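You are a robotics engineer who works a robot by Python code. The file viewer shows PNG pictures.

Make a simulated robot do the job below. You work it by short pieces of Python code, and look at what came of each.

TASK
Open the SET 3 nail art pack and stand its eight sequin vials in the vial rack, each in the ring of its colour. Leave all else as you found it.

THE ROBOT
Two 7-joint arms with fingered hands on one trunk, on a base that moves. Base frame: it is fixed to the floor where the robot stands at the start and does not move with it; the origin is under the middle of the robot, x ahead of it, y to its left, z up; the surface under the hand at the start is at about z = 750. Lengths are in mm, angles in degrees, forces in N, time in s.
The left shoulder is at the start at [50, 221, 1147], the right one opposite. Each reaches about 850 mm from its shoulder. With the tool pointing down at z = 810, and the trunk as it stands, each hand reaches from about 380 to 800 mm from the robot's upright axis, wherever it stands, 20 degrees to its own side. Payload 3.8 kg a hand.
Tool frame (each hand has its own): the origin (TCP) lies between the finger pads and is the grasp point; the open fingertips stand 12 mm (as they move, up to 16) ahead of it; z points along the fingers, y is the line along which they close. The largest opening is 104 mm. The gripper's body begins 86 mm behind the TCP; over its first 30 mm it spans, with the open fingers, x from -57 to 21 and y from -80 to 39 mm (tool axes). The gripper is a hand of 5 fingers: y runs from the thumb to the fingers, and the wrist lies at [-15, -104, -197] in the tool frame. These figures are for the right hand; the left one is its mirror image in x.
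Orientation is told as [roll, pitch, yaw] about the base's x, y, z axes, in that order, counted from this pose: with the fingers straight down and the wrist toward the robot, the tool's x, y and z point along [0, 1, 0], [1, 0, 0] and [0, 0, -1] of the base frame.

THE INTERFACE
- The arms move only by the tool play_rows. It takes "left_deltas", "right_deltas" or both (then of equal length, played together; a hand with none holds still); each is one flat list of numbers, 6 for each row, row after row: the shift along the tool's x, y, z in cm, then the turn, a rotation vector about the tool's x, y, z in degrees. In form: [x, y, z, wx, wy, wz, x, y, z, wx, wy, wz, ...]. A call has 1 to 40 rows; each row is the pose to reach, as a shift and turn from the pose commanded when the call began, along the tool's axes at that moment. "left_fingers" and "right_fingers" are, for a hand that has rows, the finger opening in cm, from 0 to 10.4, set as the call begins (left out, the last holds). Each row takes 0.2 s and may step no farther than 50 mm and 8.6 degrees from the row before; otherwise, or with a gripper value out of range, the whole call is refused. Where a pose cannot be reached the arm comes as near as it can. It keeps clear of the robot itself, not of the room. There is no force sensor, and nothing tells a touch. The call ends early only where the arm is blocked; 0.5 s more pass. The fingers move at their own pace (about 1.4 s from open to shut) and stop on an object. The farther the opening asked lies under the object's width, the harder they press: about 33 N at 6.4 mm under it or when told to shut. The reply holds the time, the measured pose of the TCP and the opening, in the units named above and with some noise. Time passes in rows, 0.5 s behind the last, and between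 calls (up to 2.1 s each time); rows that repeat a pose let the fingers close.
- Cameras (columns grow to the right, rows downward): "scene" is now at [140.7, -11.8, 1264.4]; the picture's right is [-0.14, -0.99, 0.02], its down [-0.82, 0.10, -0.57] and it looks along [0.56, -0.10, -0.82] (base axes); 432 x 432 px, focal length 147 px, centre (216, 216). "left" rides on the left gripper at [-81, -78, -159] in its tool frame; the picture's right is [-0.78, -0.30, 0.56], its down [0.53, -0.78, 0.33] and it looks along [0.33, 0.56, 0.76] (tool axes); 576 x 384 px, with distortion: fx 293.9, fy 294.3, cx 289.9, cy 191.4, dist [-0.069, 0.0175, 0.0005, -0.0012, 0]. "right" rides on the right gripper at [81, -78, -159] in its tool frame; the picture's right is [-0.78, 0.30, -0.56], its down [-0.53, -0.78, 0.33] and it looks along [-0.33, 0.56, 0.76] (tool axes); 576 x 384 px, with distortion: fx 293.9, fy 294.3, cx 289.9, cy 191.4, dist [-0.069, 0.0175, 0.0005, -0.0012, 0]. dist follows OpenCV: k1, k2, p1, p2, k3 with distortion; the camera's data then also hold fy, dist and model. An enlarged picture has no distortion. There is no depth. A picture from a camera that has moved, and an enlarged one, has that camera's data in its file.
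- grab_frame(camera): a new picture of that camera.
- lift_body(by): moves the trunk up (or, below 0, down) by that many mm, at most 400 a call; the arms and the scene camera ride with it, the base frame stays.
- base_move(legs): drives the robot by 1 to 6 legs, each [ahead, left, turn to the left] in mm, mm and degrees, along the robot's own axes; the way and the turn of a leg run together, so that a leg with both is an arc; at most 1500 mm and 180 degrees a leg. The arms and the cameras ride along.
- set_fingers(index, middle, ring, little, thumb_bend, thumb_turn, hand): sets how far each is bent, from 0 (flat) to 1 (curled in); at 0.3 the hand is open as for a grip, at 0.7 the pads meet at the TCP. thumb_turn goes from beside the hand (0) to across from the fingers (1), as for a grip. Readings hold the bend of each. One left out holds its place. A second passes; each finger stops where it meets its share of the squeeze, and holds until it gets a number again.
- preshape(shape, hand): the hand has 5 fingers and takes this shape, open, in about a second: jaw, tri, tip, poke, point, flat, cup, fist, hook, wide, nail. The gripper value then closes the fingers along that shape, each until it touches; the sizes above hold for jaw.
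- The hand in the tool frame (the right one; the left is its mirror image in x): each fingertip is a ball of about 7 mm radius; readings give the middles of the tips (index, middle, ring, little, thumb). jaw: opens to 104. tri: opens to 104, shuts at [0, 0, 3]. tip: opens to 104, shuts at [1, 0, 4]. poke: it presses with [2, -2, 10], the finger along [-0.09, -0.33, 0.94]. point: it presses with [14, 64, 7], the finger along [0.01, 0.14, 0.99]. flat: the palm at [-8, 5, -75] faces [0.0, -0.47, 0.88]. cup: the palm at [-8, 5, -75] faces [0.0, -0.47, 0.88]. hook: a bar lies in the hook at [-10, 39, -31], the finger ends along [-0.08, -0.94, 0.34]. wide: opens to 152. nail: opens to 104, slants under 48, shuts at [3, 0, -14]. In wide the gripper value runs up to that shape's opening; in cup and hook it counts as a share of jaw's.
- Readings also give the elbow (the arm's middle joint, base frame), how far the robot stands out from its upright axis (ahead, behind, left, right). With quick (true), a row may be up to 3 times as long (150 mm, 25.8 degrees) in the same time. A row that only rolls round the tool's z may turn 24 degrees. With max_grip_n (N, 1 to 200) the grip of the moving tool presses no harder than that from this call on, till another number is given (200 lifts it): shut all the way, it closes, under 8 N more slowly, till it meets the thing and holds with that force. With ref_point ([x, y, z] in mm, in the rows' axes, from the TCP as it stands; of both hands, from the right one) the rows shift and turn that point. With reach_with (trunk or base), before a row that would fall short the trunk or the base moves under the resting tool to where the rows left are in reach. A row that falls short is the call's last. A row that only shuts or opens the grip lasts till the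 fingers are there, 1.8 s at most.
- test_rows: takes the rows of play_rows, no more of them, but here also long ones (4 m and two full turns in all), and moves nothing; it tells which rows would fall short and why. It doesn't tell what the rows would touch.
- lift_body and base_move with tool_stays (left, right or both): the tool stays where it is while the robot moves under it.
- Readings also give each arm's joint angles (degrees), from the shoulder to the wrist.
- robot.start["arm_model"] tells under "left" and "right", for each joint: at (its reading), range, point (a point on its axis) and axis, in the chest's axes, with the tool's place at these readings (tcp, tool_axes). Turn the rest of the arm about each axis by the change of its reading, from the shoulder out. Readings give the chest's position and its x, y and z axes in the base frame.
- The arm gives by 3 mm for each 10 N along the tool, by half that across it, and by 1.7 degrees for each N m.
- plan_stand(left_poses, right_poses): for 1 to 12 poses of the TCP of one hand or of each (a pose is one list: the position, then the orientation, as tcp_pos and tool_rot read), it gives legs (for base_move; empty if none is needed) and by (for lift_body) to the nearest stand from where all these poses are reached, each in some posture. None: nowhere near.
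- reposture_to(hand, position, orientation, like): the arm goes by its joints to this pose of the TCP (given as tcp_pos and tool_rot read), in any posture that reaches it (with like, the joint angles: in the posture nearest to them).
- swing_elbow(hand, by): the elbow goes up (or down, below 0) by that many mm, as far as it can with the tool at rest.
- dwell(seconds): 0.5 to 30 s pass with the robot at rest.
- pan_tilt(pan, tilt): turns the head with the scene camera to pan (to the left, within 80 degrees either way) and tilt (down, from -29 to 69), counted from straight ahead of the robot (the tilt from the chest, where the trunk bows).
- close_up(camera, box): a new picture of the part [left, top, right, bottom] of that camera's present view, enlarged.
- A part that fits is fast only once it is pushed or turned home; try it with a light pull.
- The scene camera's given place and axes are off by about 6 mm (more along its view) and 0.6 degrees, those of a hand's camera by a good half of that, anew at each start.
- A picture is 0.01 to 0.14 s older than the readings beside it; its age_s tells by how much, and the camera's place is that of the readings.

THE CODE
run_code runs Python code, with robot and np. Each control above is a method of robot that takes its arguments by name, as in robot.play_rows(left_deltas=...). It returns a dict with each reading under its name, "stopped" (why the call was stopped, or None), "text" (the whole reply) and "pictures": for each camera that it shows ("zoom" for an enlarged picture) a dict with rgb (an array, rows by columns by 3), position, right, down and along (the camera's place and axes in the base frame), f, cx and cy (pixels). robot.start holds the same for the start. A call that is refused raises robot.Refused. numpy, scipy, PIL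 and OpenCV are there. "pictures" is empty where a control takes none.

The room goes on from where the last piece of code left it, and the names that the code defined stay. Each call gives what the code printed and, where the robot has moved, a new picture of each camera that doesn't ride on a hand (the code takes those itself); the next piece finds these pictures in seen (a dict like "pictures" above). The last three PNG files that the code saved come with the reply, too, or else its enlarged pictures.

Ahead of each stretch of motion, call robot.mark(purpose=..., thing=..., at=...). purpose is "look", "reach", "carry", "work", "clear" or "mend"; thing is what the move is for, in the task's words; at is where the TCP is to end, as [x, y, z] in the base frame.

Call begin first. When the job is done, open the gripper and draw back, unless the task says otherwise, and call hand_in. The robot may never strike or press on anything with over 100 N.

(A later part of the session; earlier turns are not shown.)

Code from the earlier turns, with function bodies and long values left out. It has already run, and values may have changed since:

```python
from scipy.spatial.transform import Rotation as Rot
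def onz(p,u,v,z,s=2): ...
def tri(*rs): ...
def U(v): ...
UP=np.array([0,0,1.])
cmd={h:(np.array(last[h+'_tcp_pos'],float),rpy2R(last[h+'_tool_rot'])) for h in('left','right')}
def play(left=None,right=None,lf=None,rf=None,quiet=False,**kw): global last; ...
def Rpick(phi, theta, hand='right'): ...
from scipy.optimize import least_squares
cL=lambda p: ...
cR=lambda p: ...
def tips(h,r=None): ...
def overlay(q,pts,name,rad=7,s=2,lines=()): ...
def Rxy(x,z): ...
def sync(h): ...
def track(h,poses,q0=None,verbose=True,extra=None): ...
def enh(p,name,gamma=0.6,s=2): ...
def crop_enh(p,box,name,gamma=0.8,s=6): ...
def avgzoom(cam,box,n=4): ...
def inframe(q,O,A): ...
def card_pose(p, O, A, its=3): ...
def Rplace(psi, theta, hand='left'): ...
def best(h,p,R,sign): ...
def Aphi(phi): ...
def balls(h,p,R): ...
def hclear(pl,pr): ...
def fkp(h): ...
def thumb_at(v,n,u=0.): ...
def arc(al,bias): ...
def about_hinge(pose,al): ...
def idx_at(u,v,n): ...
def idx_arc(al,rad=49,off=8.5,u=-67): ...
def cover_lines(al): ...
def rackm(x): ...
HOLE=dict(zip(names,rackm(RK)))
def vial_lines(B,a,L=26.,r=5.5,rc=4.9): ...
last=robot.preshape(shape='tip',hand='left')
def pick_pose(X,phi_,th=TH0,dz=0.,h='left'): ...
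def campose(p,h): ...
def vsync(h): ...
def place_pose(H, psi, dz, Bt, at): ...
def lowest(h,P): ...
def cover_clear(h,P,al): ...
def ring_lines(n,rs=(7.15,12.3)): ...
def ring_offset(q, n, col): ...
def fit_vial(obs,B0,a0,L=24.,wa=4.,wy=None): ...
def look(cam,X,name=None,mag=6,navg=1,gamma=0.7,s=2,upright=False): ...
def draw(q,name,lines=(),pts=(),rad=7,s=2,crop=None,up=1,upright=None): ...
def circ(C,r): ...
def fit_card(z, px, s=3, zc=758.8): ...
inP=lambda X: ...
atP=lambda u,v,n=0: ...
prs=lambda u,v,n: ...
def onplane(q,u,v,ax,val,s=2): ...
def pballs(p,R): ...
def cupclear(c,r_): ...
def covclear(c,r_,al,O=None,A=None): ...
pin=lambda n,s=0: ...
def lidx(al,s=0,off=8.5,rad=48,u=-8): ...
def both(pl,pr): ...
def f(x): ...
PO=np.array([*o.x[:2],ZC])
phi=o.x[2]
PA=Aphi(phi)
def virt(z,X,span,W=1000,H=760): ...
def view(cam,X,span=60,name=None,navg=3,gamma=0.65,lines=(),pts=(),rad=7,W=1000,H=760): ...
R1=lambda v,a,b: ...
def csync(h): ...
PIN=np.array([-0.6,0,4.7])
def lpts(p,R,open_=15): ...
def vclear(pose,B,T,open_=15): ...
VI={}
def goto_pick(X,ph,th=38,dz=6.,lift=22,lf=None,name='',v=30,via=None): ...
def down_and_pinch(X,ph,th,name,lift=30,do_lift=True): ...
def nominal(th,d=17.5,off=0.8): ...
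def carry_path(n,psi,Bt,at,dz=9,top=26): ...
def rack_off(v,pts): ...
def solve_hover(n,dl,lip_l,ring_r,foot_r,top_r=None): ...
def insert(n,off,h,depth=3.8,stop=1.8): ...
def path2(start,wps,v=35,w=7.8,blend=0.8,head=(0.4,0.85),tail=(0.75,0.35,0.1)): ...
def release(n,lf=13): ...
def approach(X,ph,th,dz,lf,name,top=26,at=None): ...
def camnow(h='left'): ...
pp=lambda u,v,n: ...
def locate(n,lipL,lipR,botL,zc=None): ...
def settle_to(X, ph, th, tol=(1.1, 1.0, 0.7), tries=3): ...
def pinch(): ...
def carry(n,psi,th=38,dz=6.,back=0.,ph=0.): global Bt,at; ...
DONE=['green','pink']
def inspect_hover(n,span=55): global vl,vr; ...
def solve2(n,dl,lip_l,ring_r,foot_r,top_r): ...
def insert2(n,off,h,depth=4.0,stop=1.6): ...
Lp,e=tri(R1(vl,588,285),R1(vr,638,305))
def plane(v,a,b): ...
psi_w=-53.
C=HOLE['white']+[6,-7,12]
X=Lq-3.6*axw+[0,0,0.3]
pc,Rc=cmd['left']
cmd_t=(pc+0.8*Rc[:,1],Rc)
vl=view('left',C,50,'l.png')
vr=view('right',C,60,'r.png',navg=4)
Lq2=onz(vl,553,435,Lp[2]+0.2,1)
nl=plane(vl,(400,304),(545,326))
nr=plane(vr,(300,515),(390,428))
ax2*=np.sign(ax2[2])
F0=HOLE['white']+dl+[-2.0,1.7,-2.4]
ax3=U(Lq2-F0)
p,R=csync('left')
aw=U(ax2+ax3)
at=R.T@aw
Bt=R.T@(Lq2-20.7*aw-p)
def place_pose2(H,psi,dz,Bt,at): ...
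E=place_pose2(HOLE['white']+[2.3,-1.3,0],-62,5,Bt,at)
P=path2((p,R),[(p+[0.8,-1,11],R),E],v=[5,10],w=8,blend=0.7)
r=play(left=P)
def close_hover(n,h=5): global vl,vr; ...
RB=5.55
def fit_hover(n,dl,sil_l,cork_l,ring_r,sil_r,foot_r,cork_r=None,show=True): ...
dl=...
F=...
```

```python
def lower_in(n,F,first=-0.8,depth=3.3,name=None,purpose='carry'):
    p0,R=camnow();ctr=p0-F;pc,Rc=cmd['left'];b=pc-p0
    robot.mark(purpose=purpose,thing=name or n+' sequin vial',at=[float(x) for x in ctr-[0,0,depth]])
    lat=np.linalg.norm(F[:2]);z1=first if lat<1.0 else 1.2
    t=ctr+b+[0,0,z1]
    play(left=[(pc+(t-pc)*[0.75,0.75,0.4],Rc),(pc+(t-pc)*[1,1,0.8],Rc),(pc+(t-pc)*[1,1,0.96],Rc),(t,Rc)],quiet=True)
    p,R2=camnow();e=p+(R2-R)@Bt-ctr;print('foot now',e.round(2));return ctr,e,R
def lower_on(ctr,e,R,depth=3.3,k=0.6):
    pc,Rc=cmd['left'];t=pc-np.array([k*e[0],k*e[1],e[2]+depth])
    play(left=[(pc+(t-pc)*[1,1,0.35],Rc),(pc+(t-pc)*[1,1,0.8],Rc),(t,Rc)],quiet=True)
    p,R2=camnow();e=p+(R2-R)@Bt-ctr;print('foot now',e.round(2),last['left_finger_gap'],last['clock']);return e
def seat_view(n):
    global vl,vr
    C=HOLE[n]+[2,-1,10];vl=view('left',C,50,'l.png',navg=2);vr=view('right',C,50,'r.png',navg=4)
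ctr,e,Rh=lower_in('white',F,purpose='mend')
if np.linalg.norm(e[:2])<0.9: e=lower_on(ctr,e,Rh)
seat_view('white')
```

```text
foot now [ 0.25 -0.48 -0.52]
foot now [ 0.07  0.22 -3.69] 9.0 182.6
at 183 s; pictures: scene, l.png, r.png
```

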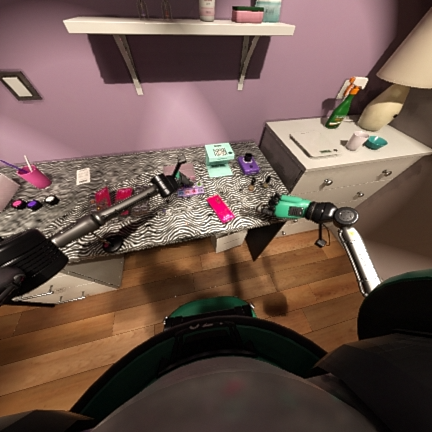

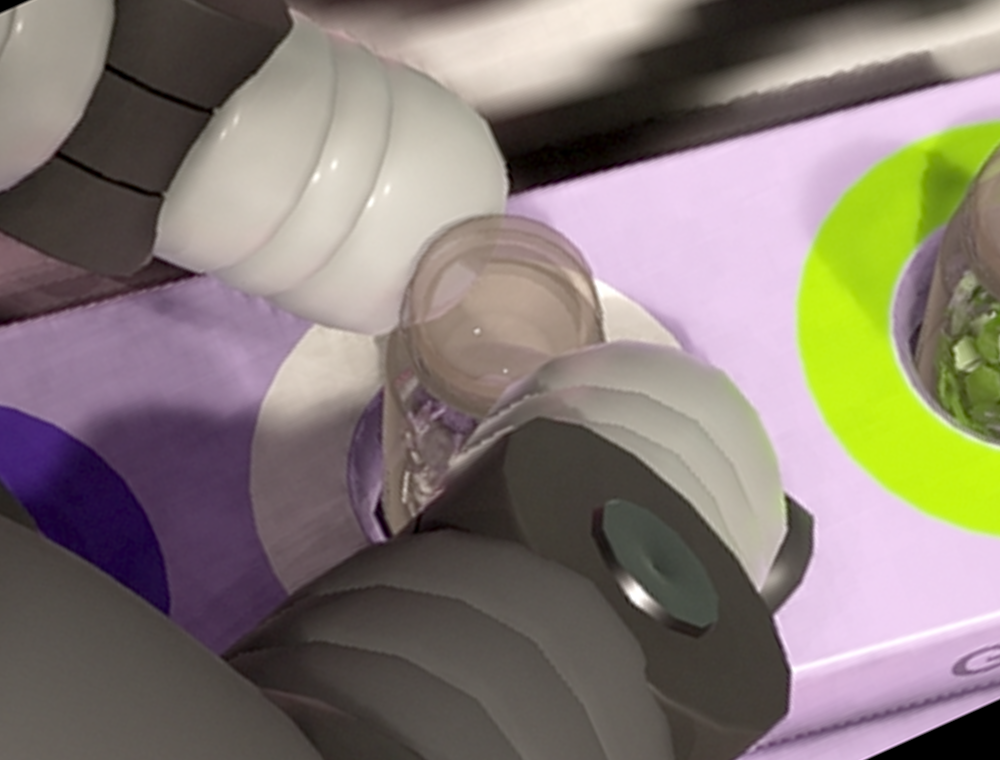

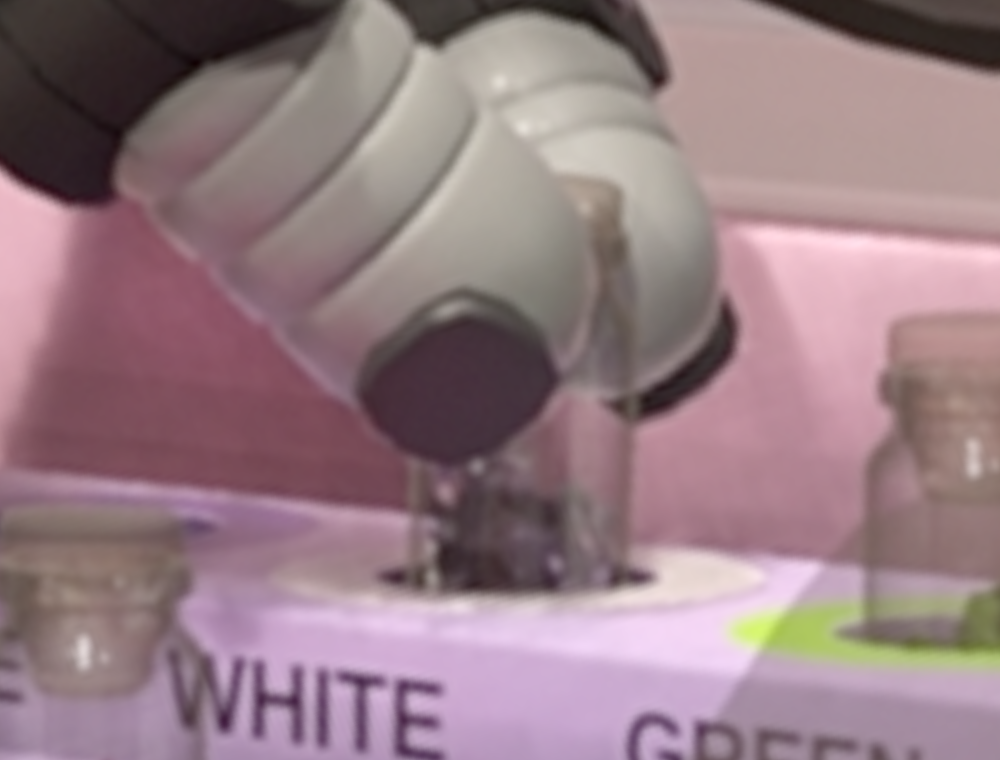

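```python
vs=view('scene',atP(30,35,0),150,'s.png',navg=5);vr=view('right',atP(35,-4,6),60,'r.png',navg=5)
```

```text
at 183 s; pictures: s.png, r.png
```

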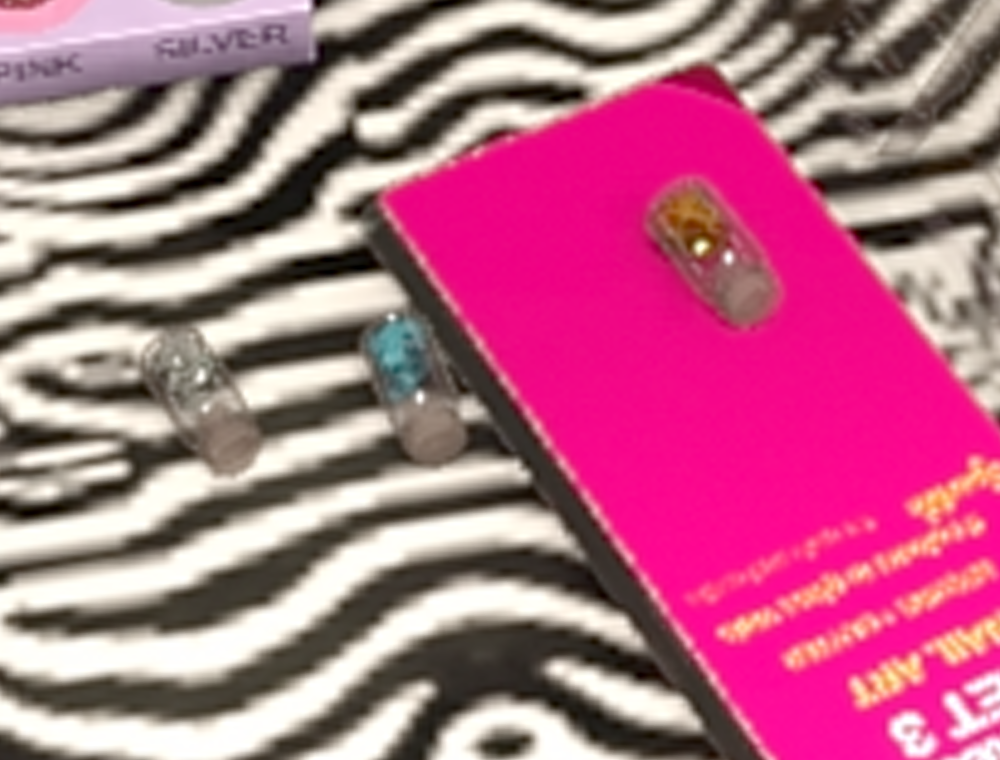

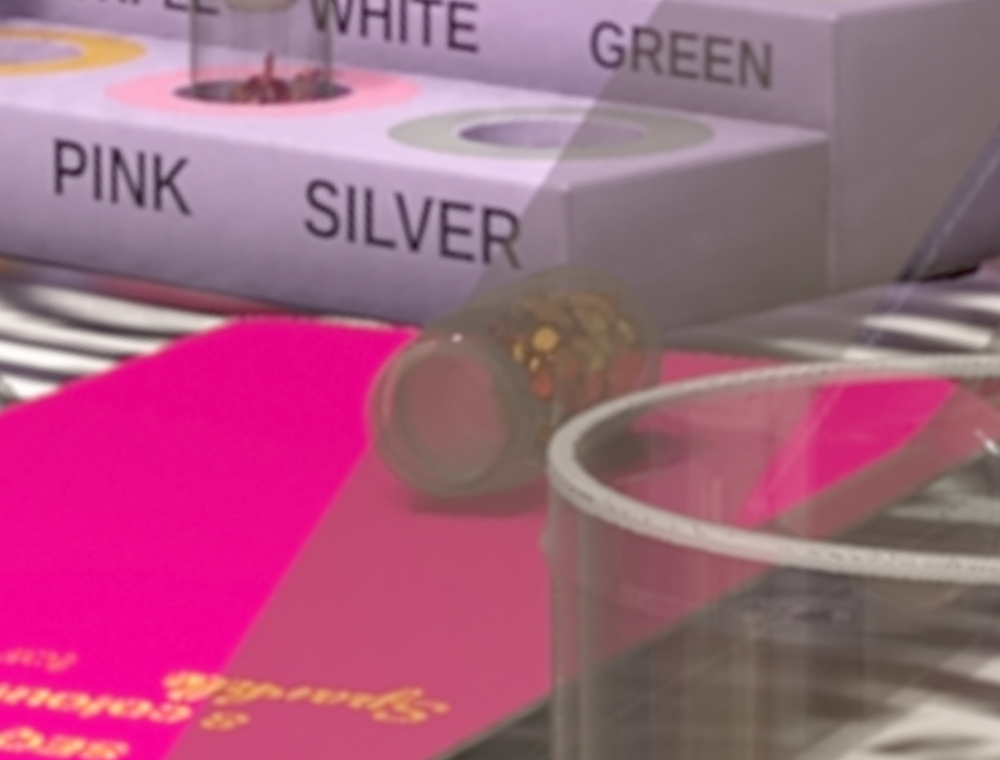

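```python
SO=np.array([1.7,-0.3,0])   # scene camera against the hand cameras, near the pack
def by_scene(n,lip,bot,z):
    A_=onz(vs,*lip,z,1);B_=onz(vs,*bot,z,1);a=U(B_-A_);ph=np.degrees(np.arctan2(a[1],a[0]));L_=A_+SO+1.3*a;VI[n]=(L_+21.5*a,L_-2.3*a);print(n,'lip',L_.round(1),inP(L_).round(1),'heading',round(ph,1));return L_,ph
Lg,phg=by_scene('gold',(751,298),(684,209),765.8);Lt,pht=by_scene('teal',(437,435),(396,343),754.8);Ls,phs=by_scene('silver',(229,446),(174,355),754.8)
print(inP(onz(vr,447,418,765.5,1)).round(1))
for sk in(0,-5,-8):
    Xg=Lg+4*Aphi(phg)[:,0];Xg[2]=767.2;print(sk,covclear(*lpts(*pick_pose(Xg,phg+sk,38),14)[:2],121,PO+3*PA[:,1]))
```

```text
gold lip [551.1 -93.9 765.8] [[25.4 -4.8  5.3]] heading 21.9
teal lip [539.2 -45.  754.8] [[31.7 45.1 -5.7]] heading 13.2
silver lip [540.6 -13.7 754.8] [[44.2 73.8 -5.7]] heading 20.8
[[27.8 -3.9  5. ]]
0 (-4, 14)
-5 (-1, 14)
-8 (-1, 7)
at 183 s; pictures: none, as the robot has not moved
```

```python
release('white');DONE.append('white')
g=inP(Lg)[0];g[1]=-4.3;Xs=atP(g[0]-13,g[1]+14.3,8.6)
P=approach(Xs,phi,38,4,14,'gold sequin vial');print(len(P),[min([vclear(x,HOLE[k]+[2,-1,0],HOLE[k]+[2,-1,15.5],14)[0] for k in DONE]) for x in P[:6]],min(covclear(*lpts(*x,14)[:2],121,PO+3*PA[:,1])[0] for x in P))
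robot.mark(purpose='reach',thing='gold sequin vial',at=[float(x) for x in P[-1][0]])
r=play(left=P,lf=14)
p,R=camnow();print('pinch pt',inP(p+R@PIN).round(1),r['left_fingertips'][0],r['left_fingertips'][4])
vl=view('left',atP(25,10,8),75,'l.png');vr=view('right',atP(25,5,8),75,'r.png',navg=4);vs=view('scene',HOLE['white'],130,'s.png')
```

```text
21 [14.7, 16.0, 18.8, 23.7, 27.8, 34.2] 11
t 188.6 stopped None
left [531.4, -85.0, 778.3] [51.7, 0.2, -68.9] gap 14.9 q [83.5, 11.5, -114.4, 94.3, 3.0, -59.1, 38.4] err [0.8 0.9 1.8] 0.4
pinch pt [[12.4 10.8 14.2]] [0.0, 14.4, 3.5] [0.2, -15.1, 2.3]
at 189 s; pictures: scene, l.png, r.png, s.png
```

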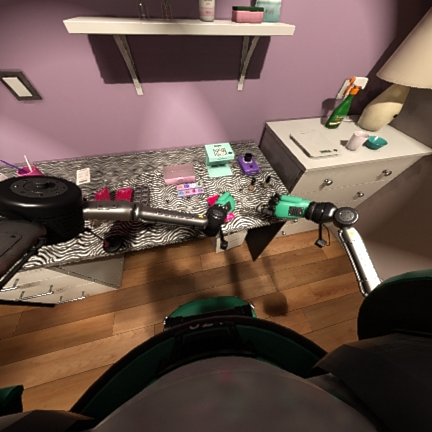

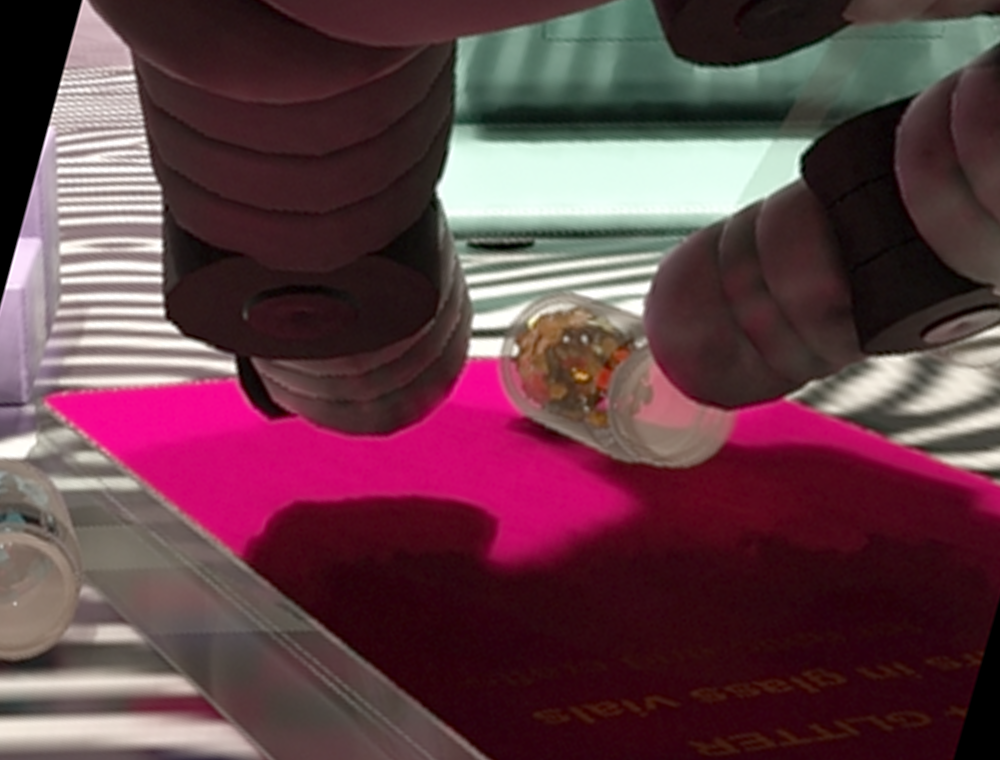

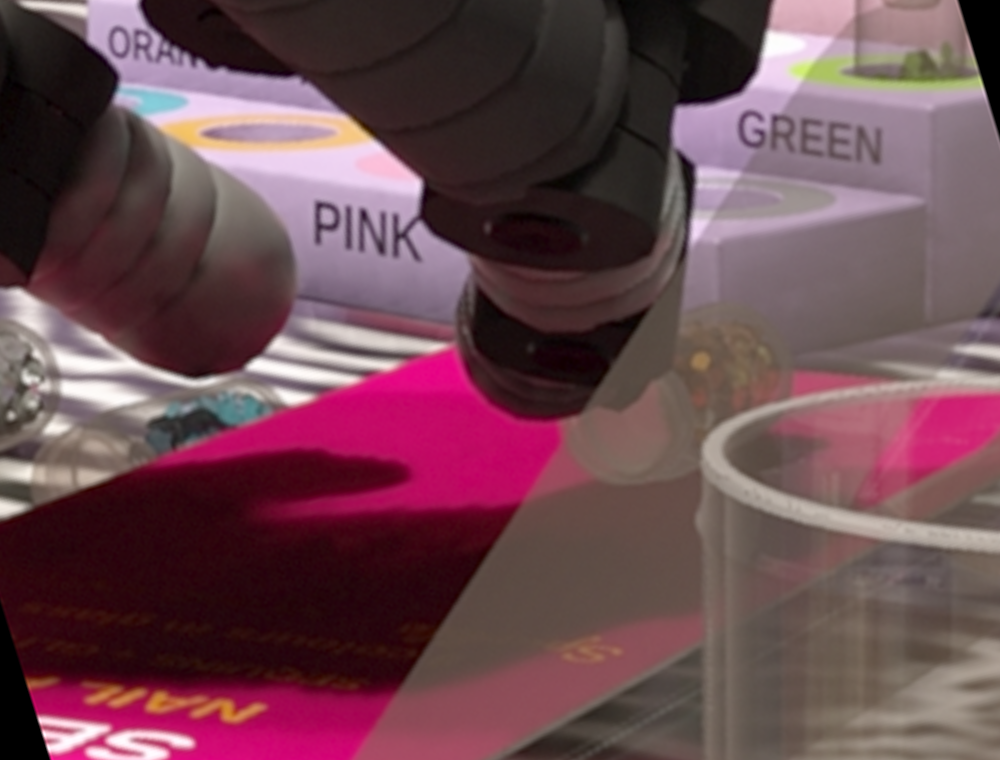

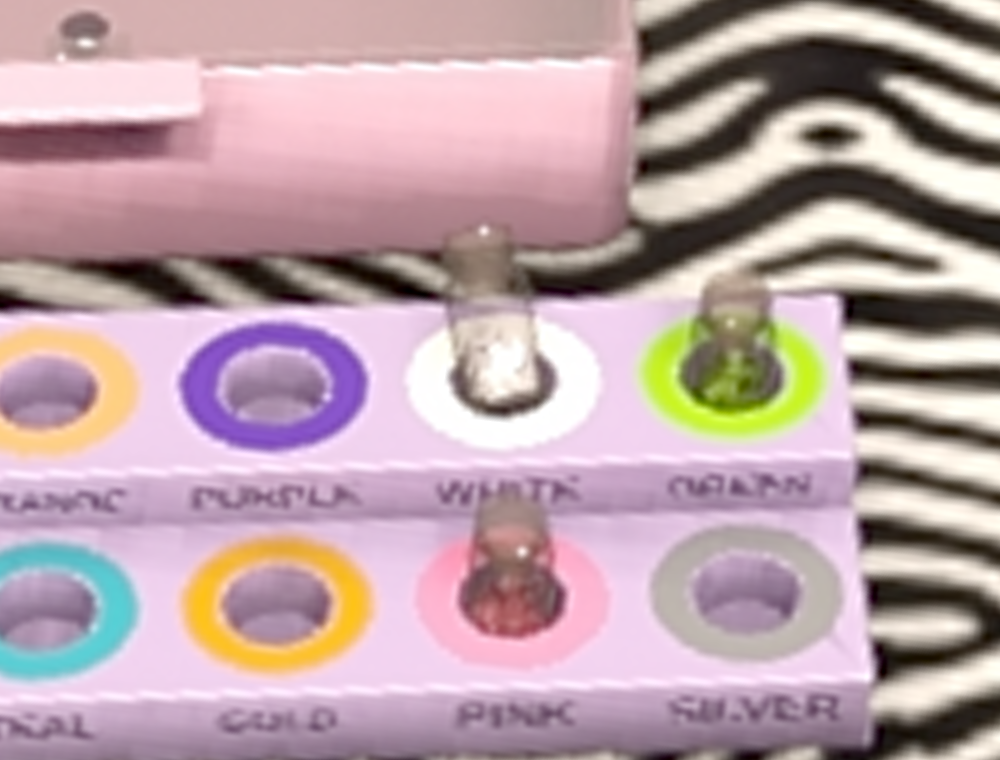

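```python
Ix,e1=tri(R1(vl,734,318),R1(vr,550,327));Lg,phg=locate('gold',(673,405),(630,418),(562,357));i_=inP(Ix)[0];g=inP(Lg)[0];print(i_.round(1),e1)
c=inP(cmd['left'][0]+cmd['left'][1]@PIN)[0];print(c.round(1))
d=np.array([g[0]-2.3-6.6-i_[0],g[1]+0.4-i_[1],g[2]+3.2-i_[2]]);print('to contact',d.round(1))
c0=c+d+[0,0,0.8]
pts=[c+d*[0.3,0.8,0.55],c0+[-1.5,0,0],c0+[0.5,0,0],c0+[3,1.8,0],c0+[6.5,5,0],c0+[9.5,8,0],c0+[11,9.6,0],c0+[11.3,10,0]]
robot.mark(purpose='work',thing='gold sequin vial (steer it away from the cover)',at=[float(x) for x in pp(*pts[-1])[0]])
r=play(left=[pp(*x) for x in pts],quiet=True)
p,R=camnow();print(inP(p+R@PIN).round(1),r['clock'])
vl=view('left',atP(40,10,8),75,'l.png',navg=2);vr=view('right',atP(40,5,8),75,'r.png',navg=3);vs=view('scene',atP(40,15,5),130,'s.png',navg=3)
```

```text
gold lip [552.2 -93.8 765.6] [[26.5 -5.1  5.1]] [0.6, 0.6] len 18.2 heading 25.9
[14.7 -4.3 14. ] [0.5, 0.5]
[12.4 10.  12.6]
to contact [ 2.9 -0.4 -5.7]
[[26.9 19.7  8.6]] 190.4
at 190 s; pictures: scene, l.png, r.png, s.png
```

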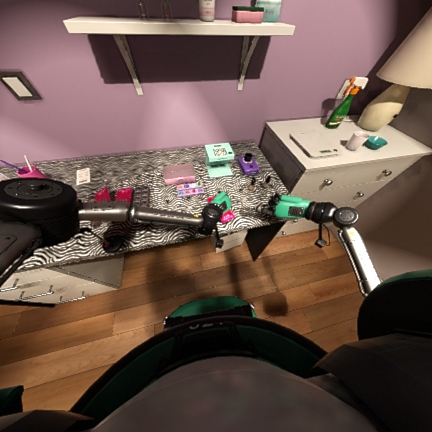

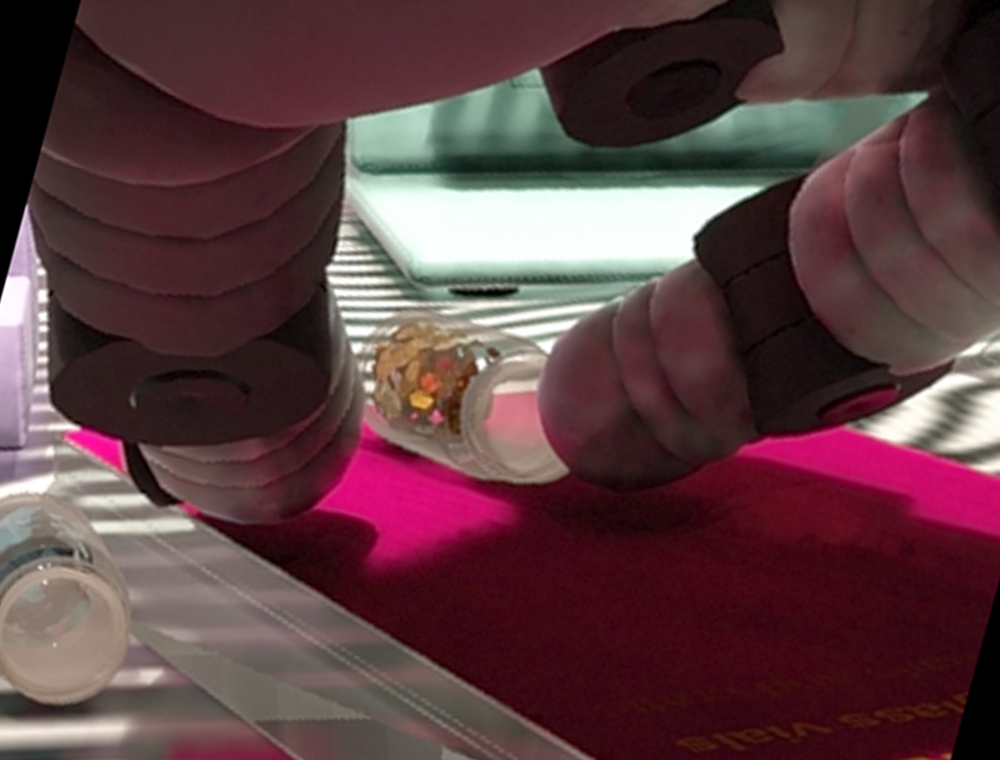

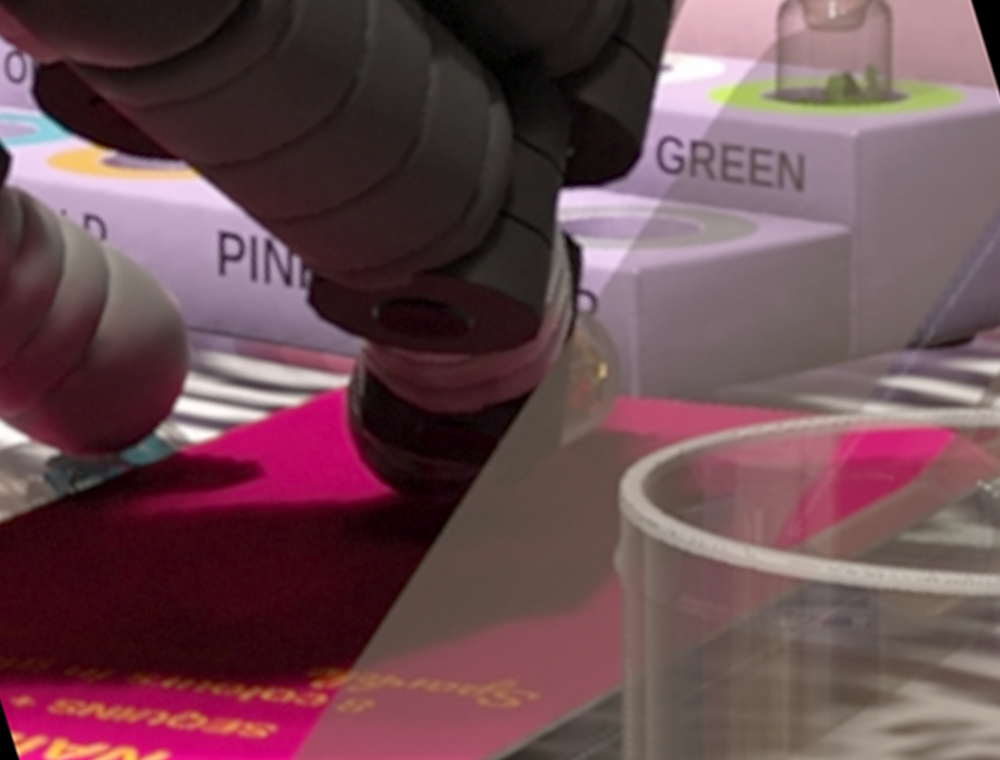

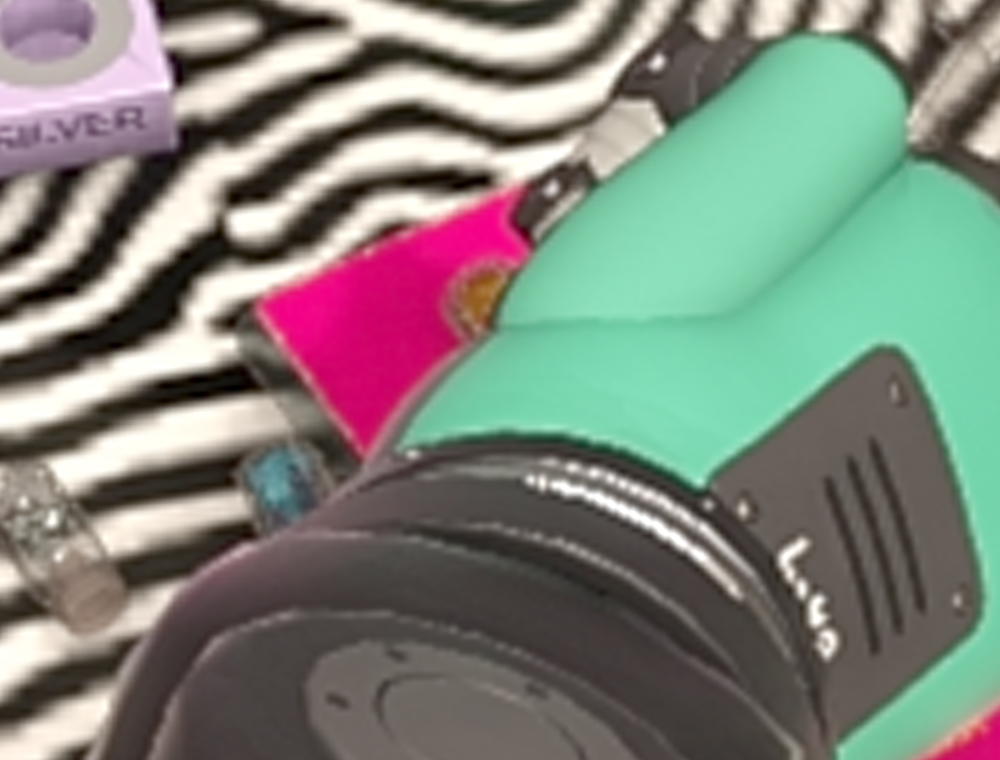

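```python
Lg,phg=locate('gold',(529,418),None,(424,378),zc=765.6)
print('by scene, bottom',inP(onz(vs,483,300,765.8,1)+SO).round(1), inP(VI['gold'][0]).round(1))
for sk in(0,-3,-6):
    Xg=Lg+4*Aphi(phg)[:,0];Xg[2]=767.2;print(sk,covclear(*lpts(*pick_pose(Xg,phg+sk,38),14)[:2],121,PO+3*PA[:,1]))
```

```text
gold lip [559.1 -77.1 765.6] [[38.9  8.1  5.1]] None len 19.3 heading 22.3
by scene, bottom [[54.2  9.5  5.3]] [[61.4  8.6  5.1]]
0 (6, 14)
-3 (7, 14)
-6 (9, 14)
at 190 s; pictures: none, as the robot has not moved
```

```python
def settle_to(X,ph,th,tol=(1.3,1.4,0.8),tries=2):
    A=Aphi(ph);tol=np.array(tol)
    for i in range(tries+1):
        p,R=camnow();ea=(p+R@PIN-X)@A;print('  pinch err',ea.round(1))
        if (abs(ea)<=tol).all(): return True
        if i==tries: return bool((abs(ea)<=tol*1.35).all())
        pc,Rc=cmd['left'];k=np.where(abs(ea)>2.5,0.85,0.6);tgt=pc-A@(k*ea)
        play(left=[(pc+(tgt-pc)*0.75,Rc),(tgt,Rc)],quiet=True)
phg=23.5;X=atP(42.3,8.2,6.6);A=Aphi(phg)
p,R=camnow();b=cmd['left'][0]-p;b[2]=max(b[2],-0.5);Rg_=Rpick(phg,38,'left');W=lambda x:(x-Rg_@PIN+b,Rg_)
c=cmd['left']
P=path2(c,[(c[0]-3.5*PA[:,0],c[1]),W(X-16*A[:,0]+[0,0,1.5]),W(X)],v=[4,6,5],blend=0.4)
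print([(inP(x[0]-b+x[1]@PIN)[0].round().tolist(),vclear((x[0]-b,x[1]),*VI['gold'],14)[0]) for x in P])
robot.mark(purpose='reach',thing='gold sequin vial',at=[float(x) for x in P[-1][0]])
play(left=P,quiet=True)
ok=settle_to(X,phg,38);print(ok)
vl=view('left',atP(40,10,8),60,'l.png',navg=2);vr=view('right',atP(40,5,8),60,'r.png',navg=3)
```

```text
[([25.0, 20.0, 8.0], 4.9), ([24.0, 18.0, 8.0], 6.3), ([25.0, 12.0, 8.0], 5.8), ([27.0, 8.0, 8.0], 6.2), ([32.0, 8.0, 8.0], 2.9), ([37.0, 8.0, 7.0], 1.2), ([40.0, 8.0, 7.0], 1.1), ([42.0, 8.0, 7.0], 1.1), ([42.0, 8.0, 7.0], 1.1)]
  pinch err [ 0.1  0.3 -0.5]
True
at 193 s; pictures: scene, l.png, r.png
```

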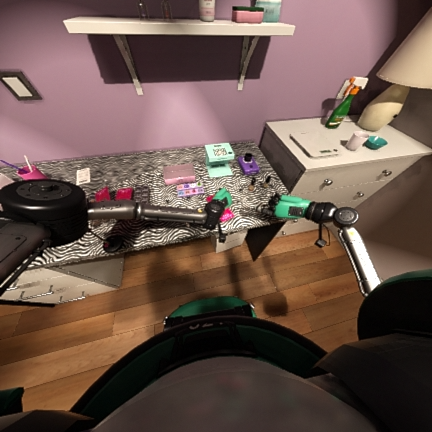

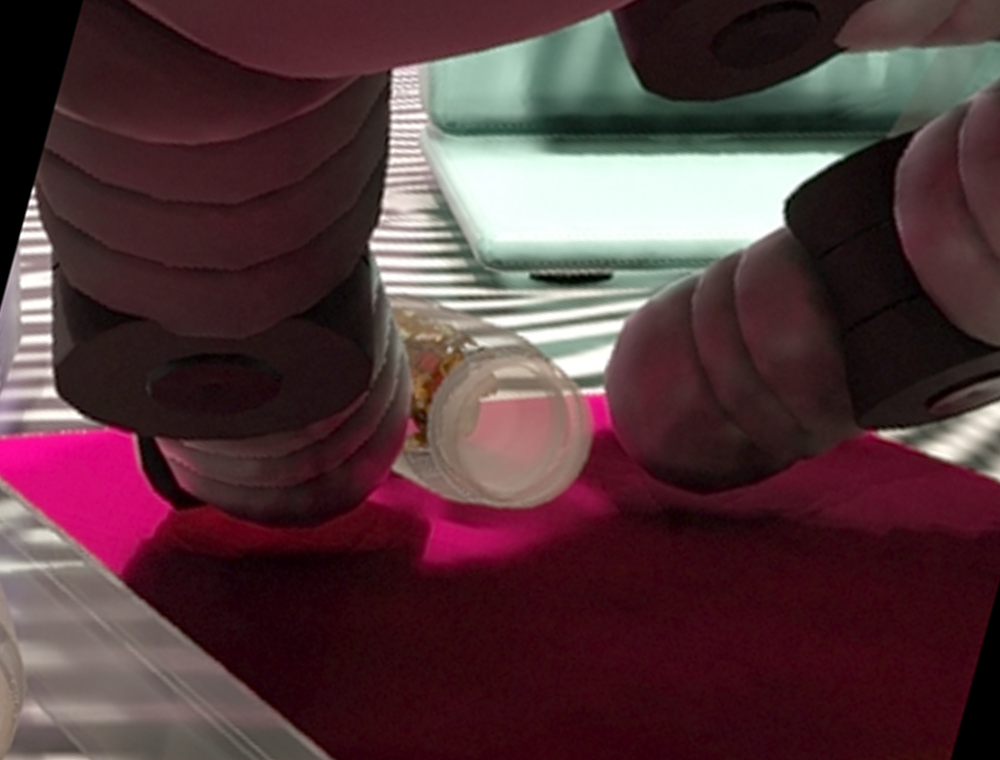

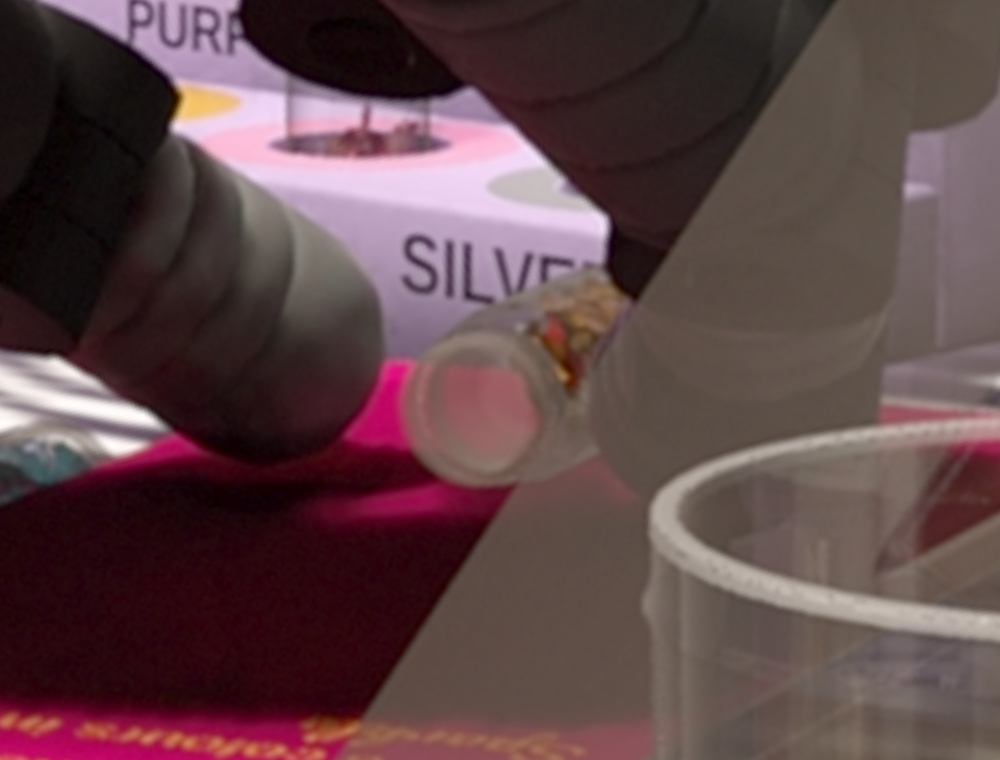

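```python
Lq,e=tri(R1(vl,513,433),R1(vr,478,410));Tq,e2=tri(R1(vl,283,400),R1(vr,262,345));p,R=camnow()
print('thumb from lip',((Tq-Lq)@Aphi(phg)).round(1),e,e2,'pinch from lip',((p+R@PIN-Lq)@Aphi(phg)).round(1),r['left_fingertips'][0],last['left_fingertips'][4])
```

```text
thumb from lip [ 0.5 14.7  2.9] [0.6, 0.6] [0.5, 0.5] pinch from lip [-0.6  0.5  1.4] [0.0, 14.4, 3.5] [0.2, -15.1, 2.3]
at 193 s; pictures: none, as the robot has not moved
```

```python
def carry(n,psi,th=38,dz=5.,back=0.,ph=0.):
    global Bt,at
    Bt,at=nominal(th,d=17.0,off=2.7)
    p,R=cmd['left'];H=HOLE[n]+[1.8,-0.6,0];E=place_pose2(H,psi,dz,Bt,at)
    robot.mark(purpose='carry',thing=n+' sequin vial',at=[float(x) for x in E[0]])
    r=play(left=[(p+[0,0,z]-Aphi(ph)[:,0]*back*k,R) for z,k in((2,0.3),(9,0.8),(20,1))],quiet=True)
    ft=np.array(r['left_fingertips']);sep=np.linalg.norm(ft[0]-ft[4]);print('lifted: gap',r['left_finger_gap'],'tips apart',sep.round(1))
    if sep<18: return False
    p,R=csync('left');Rm_=Rot.from_matrix([R,E[1]]);zt=E[0][2]+16
    w=[(np.array([*(0.8*p[:2]+0.2*E[0][:2]),808]),Rm_.mean([0.8,0.2]).as_matrix()),(np.array([*(0.3*p[:2]+0.7*E[0][:2]),max(zt+6,816)]),Rm_.mean([0.3,0.7]).as_matrix()),(np.array([*E[0][:2],zt]),Rm_.mean([0.04,0.96]).as_matrix()),E]
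    P=path2((p,R),w,v=[35,35,30,12],w=8.0,blend=1.0)
    cl=[]
    for x in P:
        B=x[0]+x[1]@Bt;cl.append(min([vclear(x,HOLE[k]+[2,-1,0],HOLE[k]+[2,-1,TOP.get(k,15.5)],7)[0] for k in DONE]+[np.hypot(max(np.linalg.norm((B-HOLE[k])[:2])-11,0),max(B[2]-HOLE[k][2]-TOP.get(k,15.5),0)) for k in DONE]))
    print(len(P),'rows; least clearance to standing vials',round(min(cl),1))
    if min(cl)<3: return False
    r=play(left=P);return True
TOP={'white':22}
X=Lq+4*Aphi(phg)[:,0];X[2]=Lq[2]+1.0
pc,Rc=cmd['left'];d=X-(p+R@PIN);print(d.round(1))
play(left=[(pc+0.7*d,Rc),(pc+d,Rc)],quiet=True)
ok=settle_to(X,phg,38,tries=1)
if ok:
    pinch();ok=carry('gold',-48)
if ok: close_hover('gold')
else: vl=view('left',atP(40,10,12),70,'l.png',navg=2);vr=view('right',atP(40,5,12),70,'r.png',navg=3)
```

```text
[ 4.4  1.4 -0.4]
  pinch err [ 0.5 -0.1  1.8]
  pinch err [-1.5  0.5  0.5]
gap 4.4 [-1.0, 9.3, 5.0] [-0.8, -12.3, 2.9] 195.6
lifted: gap 1.4 tips apart 21.7
21 rows; least clearance to standing vials 12.4
t 201.4 stopped None
left [626.4, 45.7, 790.8] [-37.9, -0.5, 42.0] gap 2.3 q [55.3, 27.7, -69.8, 89.8, 4.9, -64.5, 123.6] err [ 1.4 -0.9  1.2] 0.5
model foot [ 2.7 -1.7  5.4]
at 201 s; pictures: scene, l.png, r.png
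```

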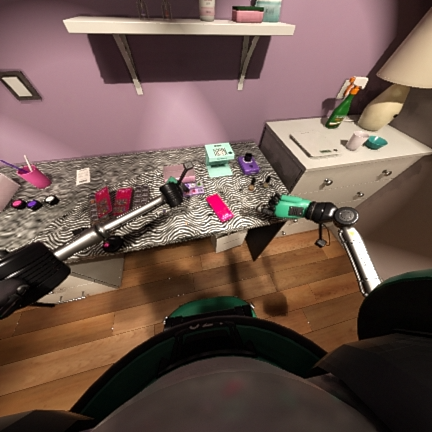

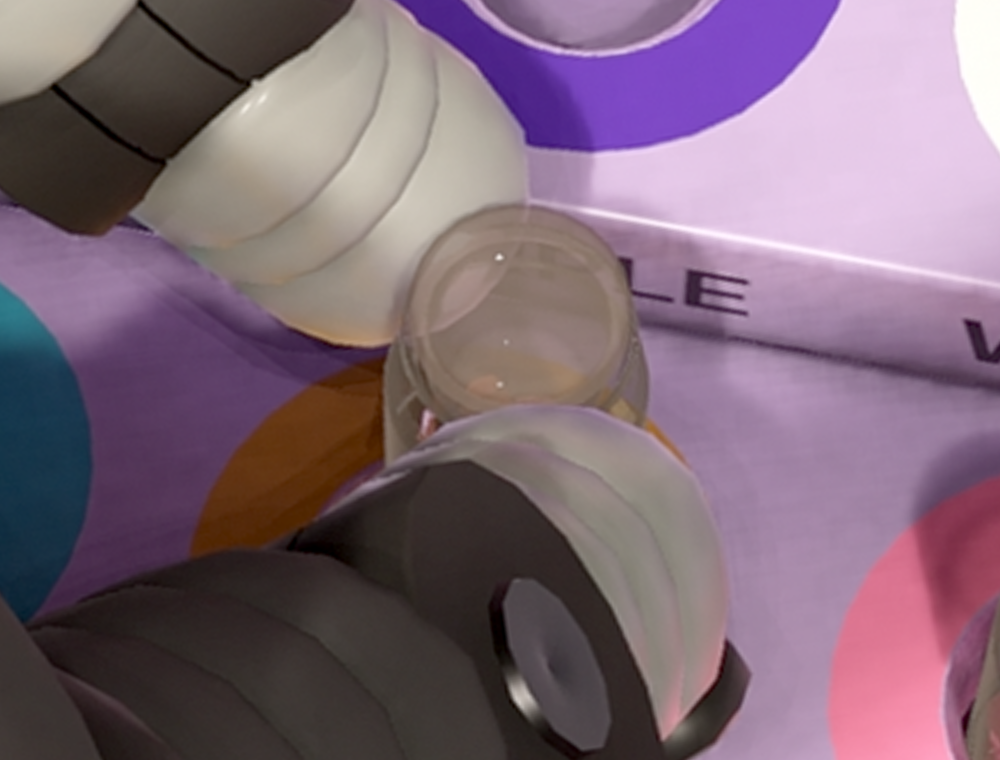

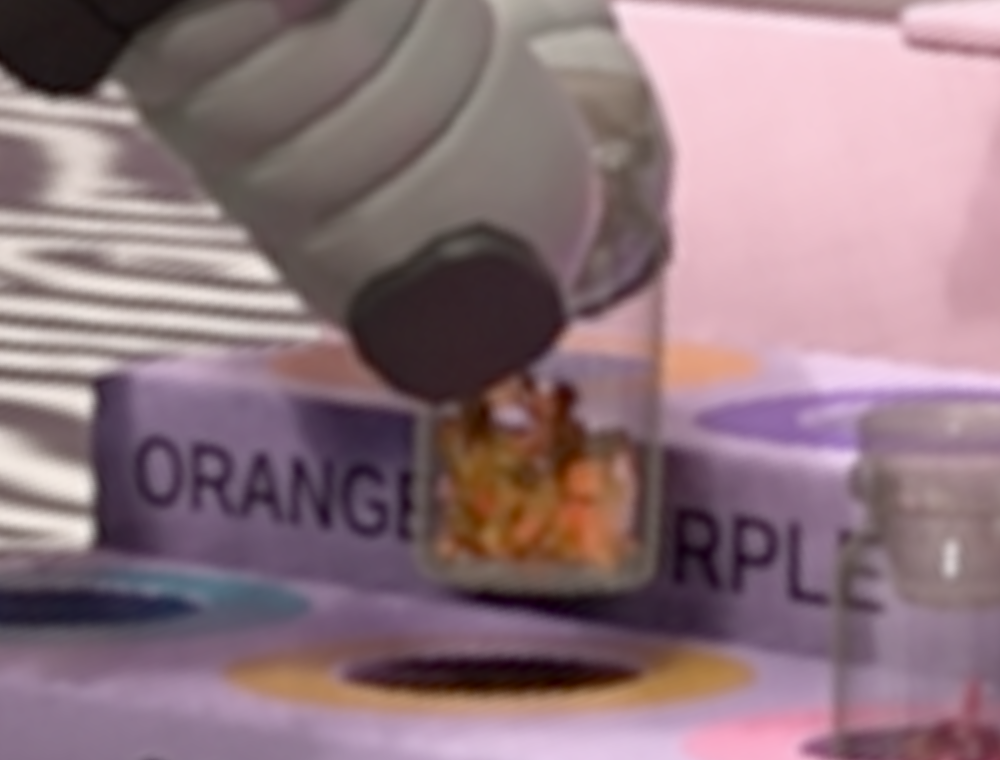

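```python
dl=rack_off(vl,[('gold',12.3,[(192,552),(260,420),(380,360),(685,465),(650,420)]),('teal',12.3,[(92,460),(50,335),(40,605)]),('pink',12.3,[(830,700),(880,555),(990,478)]),('purple',12.3,[(600,151),(835,5),(440,35)])])
F,a=fit_hover('gold',dl,[(384,400),(385,455),(649,388),(646,420)],(520,310),(491,675),[(416,420),(417,560),(665,300),(662,450),(660,560)],(539,582))
draw(vl,'l.png',vial_lines(HOLE['gold']+dl+F,a,23.5,r=RB,rc=4.5)+[circ(HOLE['gold']+dl,7.15),circ(HOLE['gold']+dl,12.3)],s=1);print(vl['along'].round(2),vr['along'].round(2))
```

```text
rack off [ 1.53 -0.29] rms 0.79
foot [ 1.38 -1.79  4.33] +- [0.13 0.12] tilt [-0.8 -1.4] res [ 0.3 -0.1 -0.2  0.2  1.7  0.9  2.2  1.   0.3  0.6 -1.8  0.5 -0.2 -0.3]
[ 0.42  0.12 -0.9 ] [ 0.63  0.76 -0.13]
at 201 s; pictures: l.png
```

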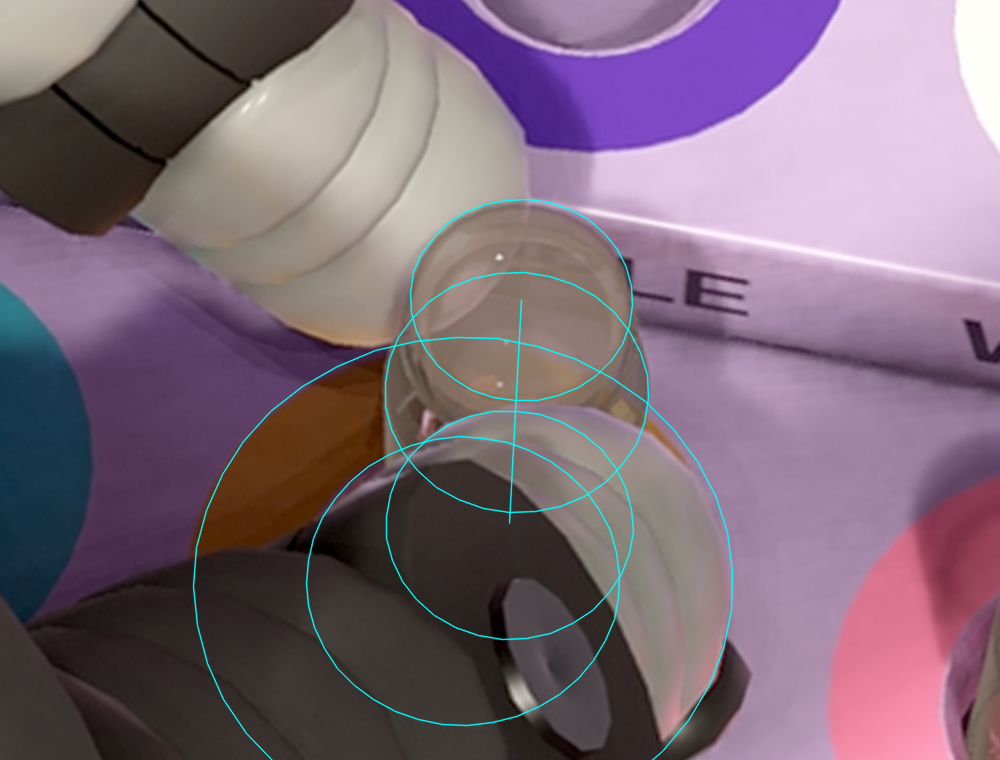

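```python
RP=[('gold',12.3,[(192,552),(260,420),(380,360),(685,465),(650,420)]),('teal',12.3,[(92,460),(50,335),(40,605)]),('pink',12.3,[(830,700),(880,555),(990,478)]),('purple',12.3,[(600,151),(835,5),(440,35)])]
for x in RP: rack_off(vl,[x])
dl=rack_off(vl,RP[:3])
draw(vl,'l.png',sum([[circ(HOLE[k]+dl,7.15),circ(HOLE[k]+dl,12.3)] for k in HOLE],[]),s=1)
vs=view('scene',HOLE['pink'],130,'s.png',lines=[circ(HOLE[k]+[0.3,-0.6,0],12.3) for k in HOLE])
```

```text
rack off [ 0.93 -0.14] rms 0.12
rack off [ 1.   -0.15] rms 0.03
rack off [ 1.02 -0.07] rms 0.03
rack off [ 2.76 -1.25] rms 1.07
rack off [ 0.98 -0.12] rms 0.09
at 201 s; pictures: l.png, s.png
```

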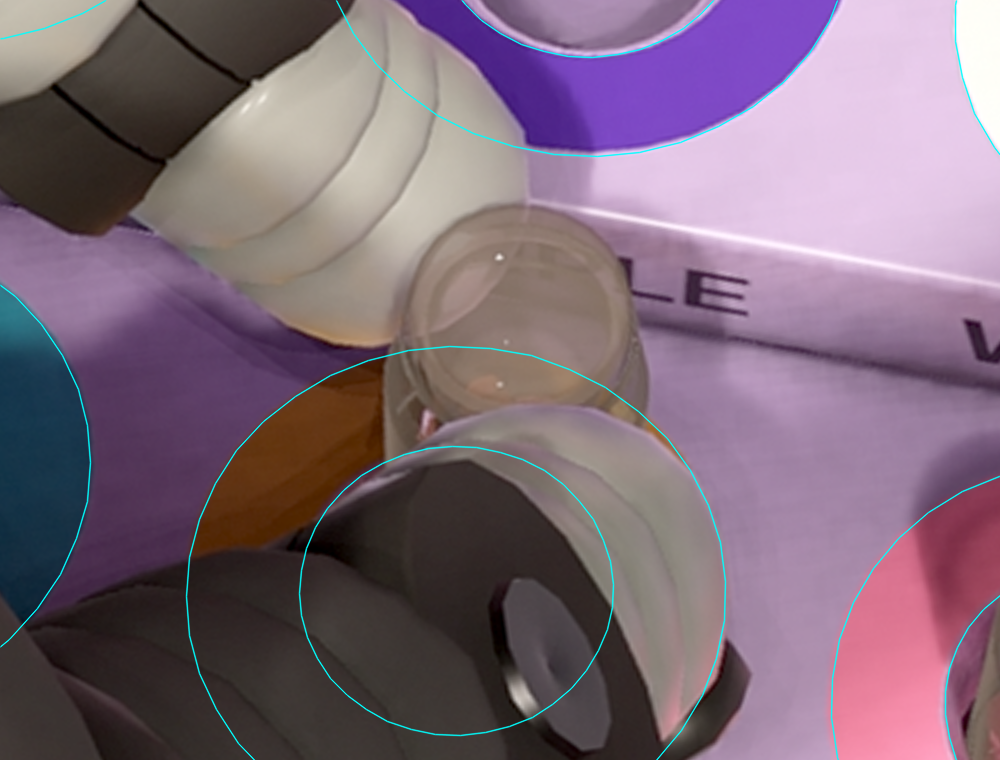

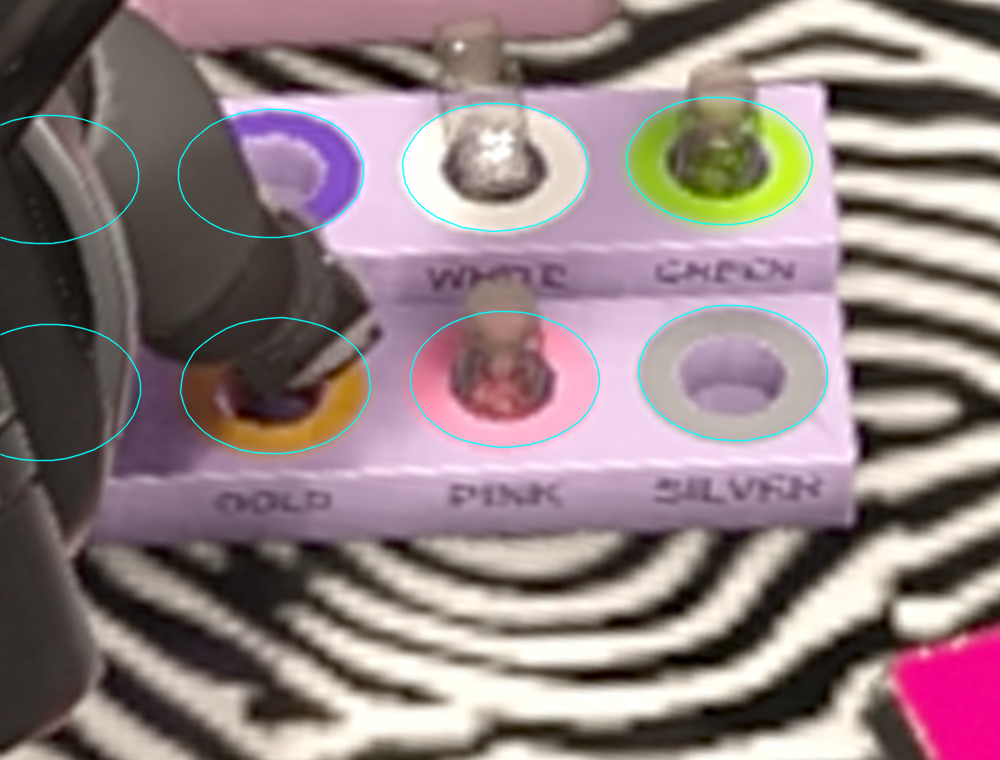

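```python
F,a=fit_hover('gold',dl,[(384,400),(385,455),(649,388),(646,420)],(520,308),(491,675),[(416,420),(417,560),(665,300),(662,450),(660,560)],(539,582))
ctr,e,Rh=lower_in('gold',F)
```

```text
foot [ 0.86 -2.33  4.5 ] +- [0.15 0.15] tilt [ 0.8 -0.6] res [-0.5 -0.4 -0.6 -0.6  2.1  0.2  0.8  0.7  0.7 -0.4 -0.4  0.1  0.2 -0.1]
foot now [ 1.93 -0.88  2.27]
at 202 s; pictures: scene
```

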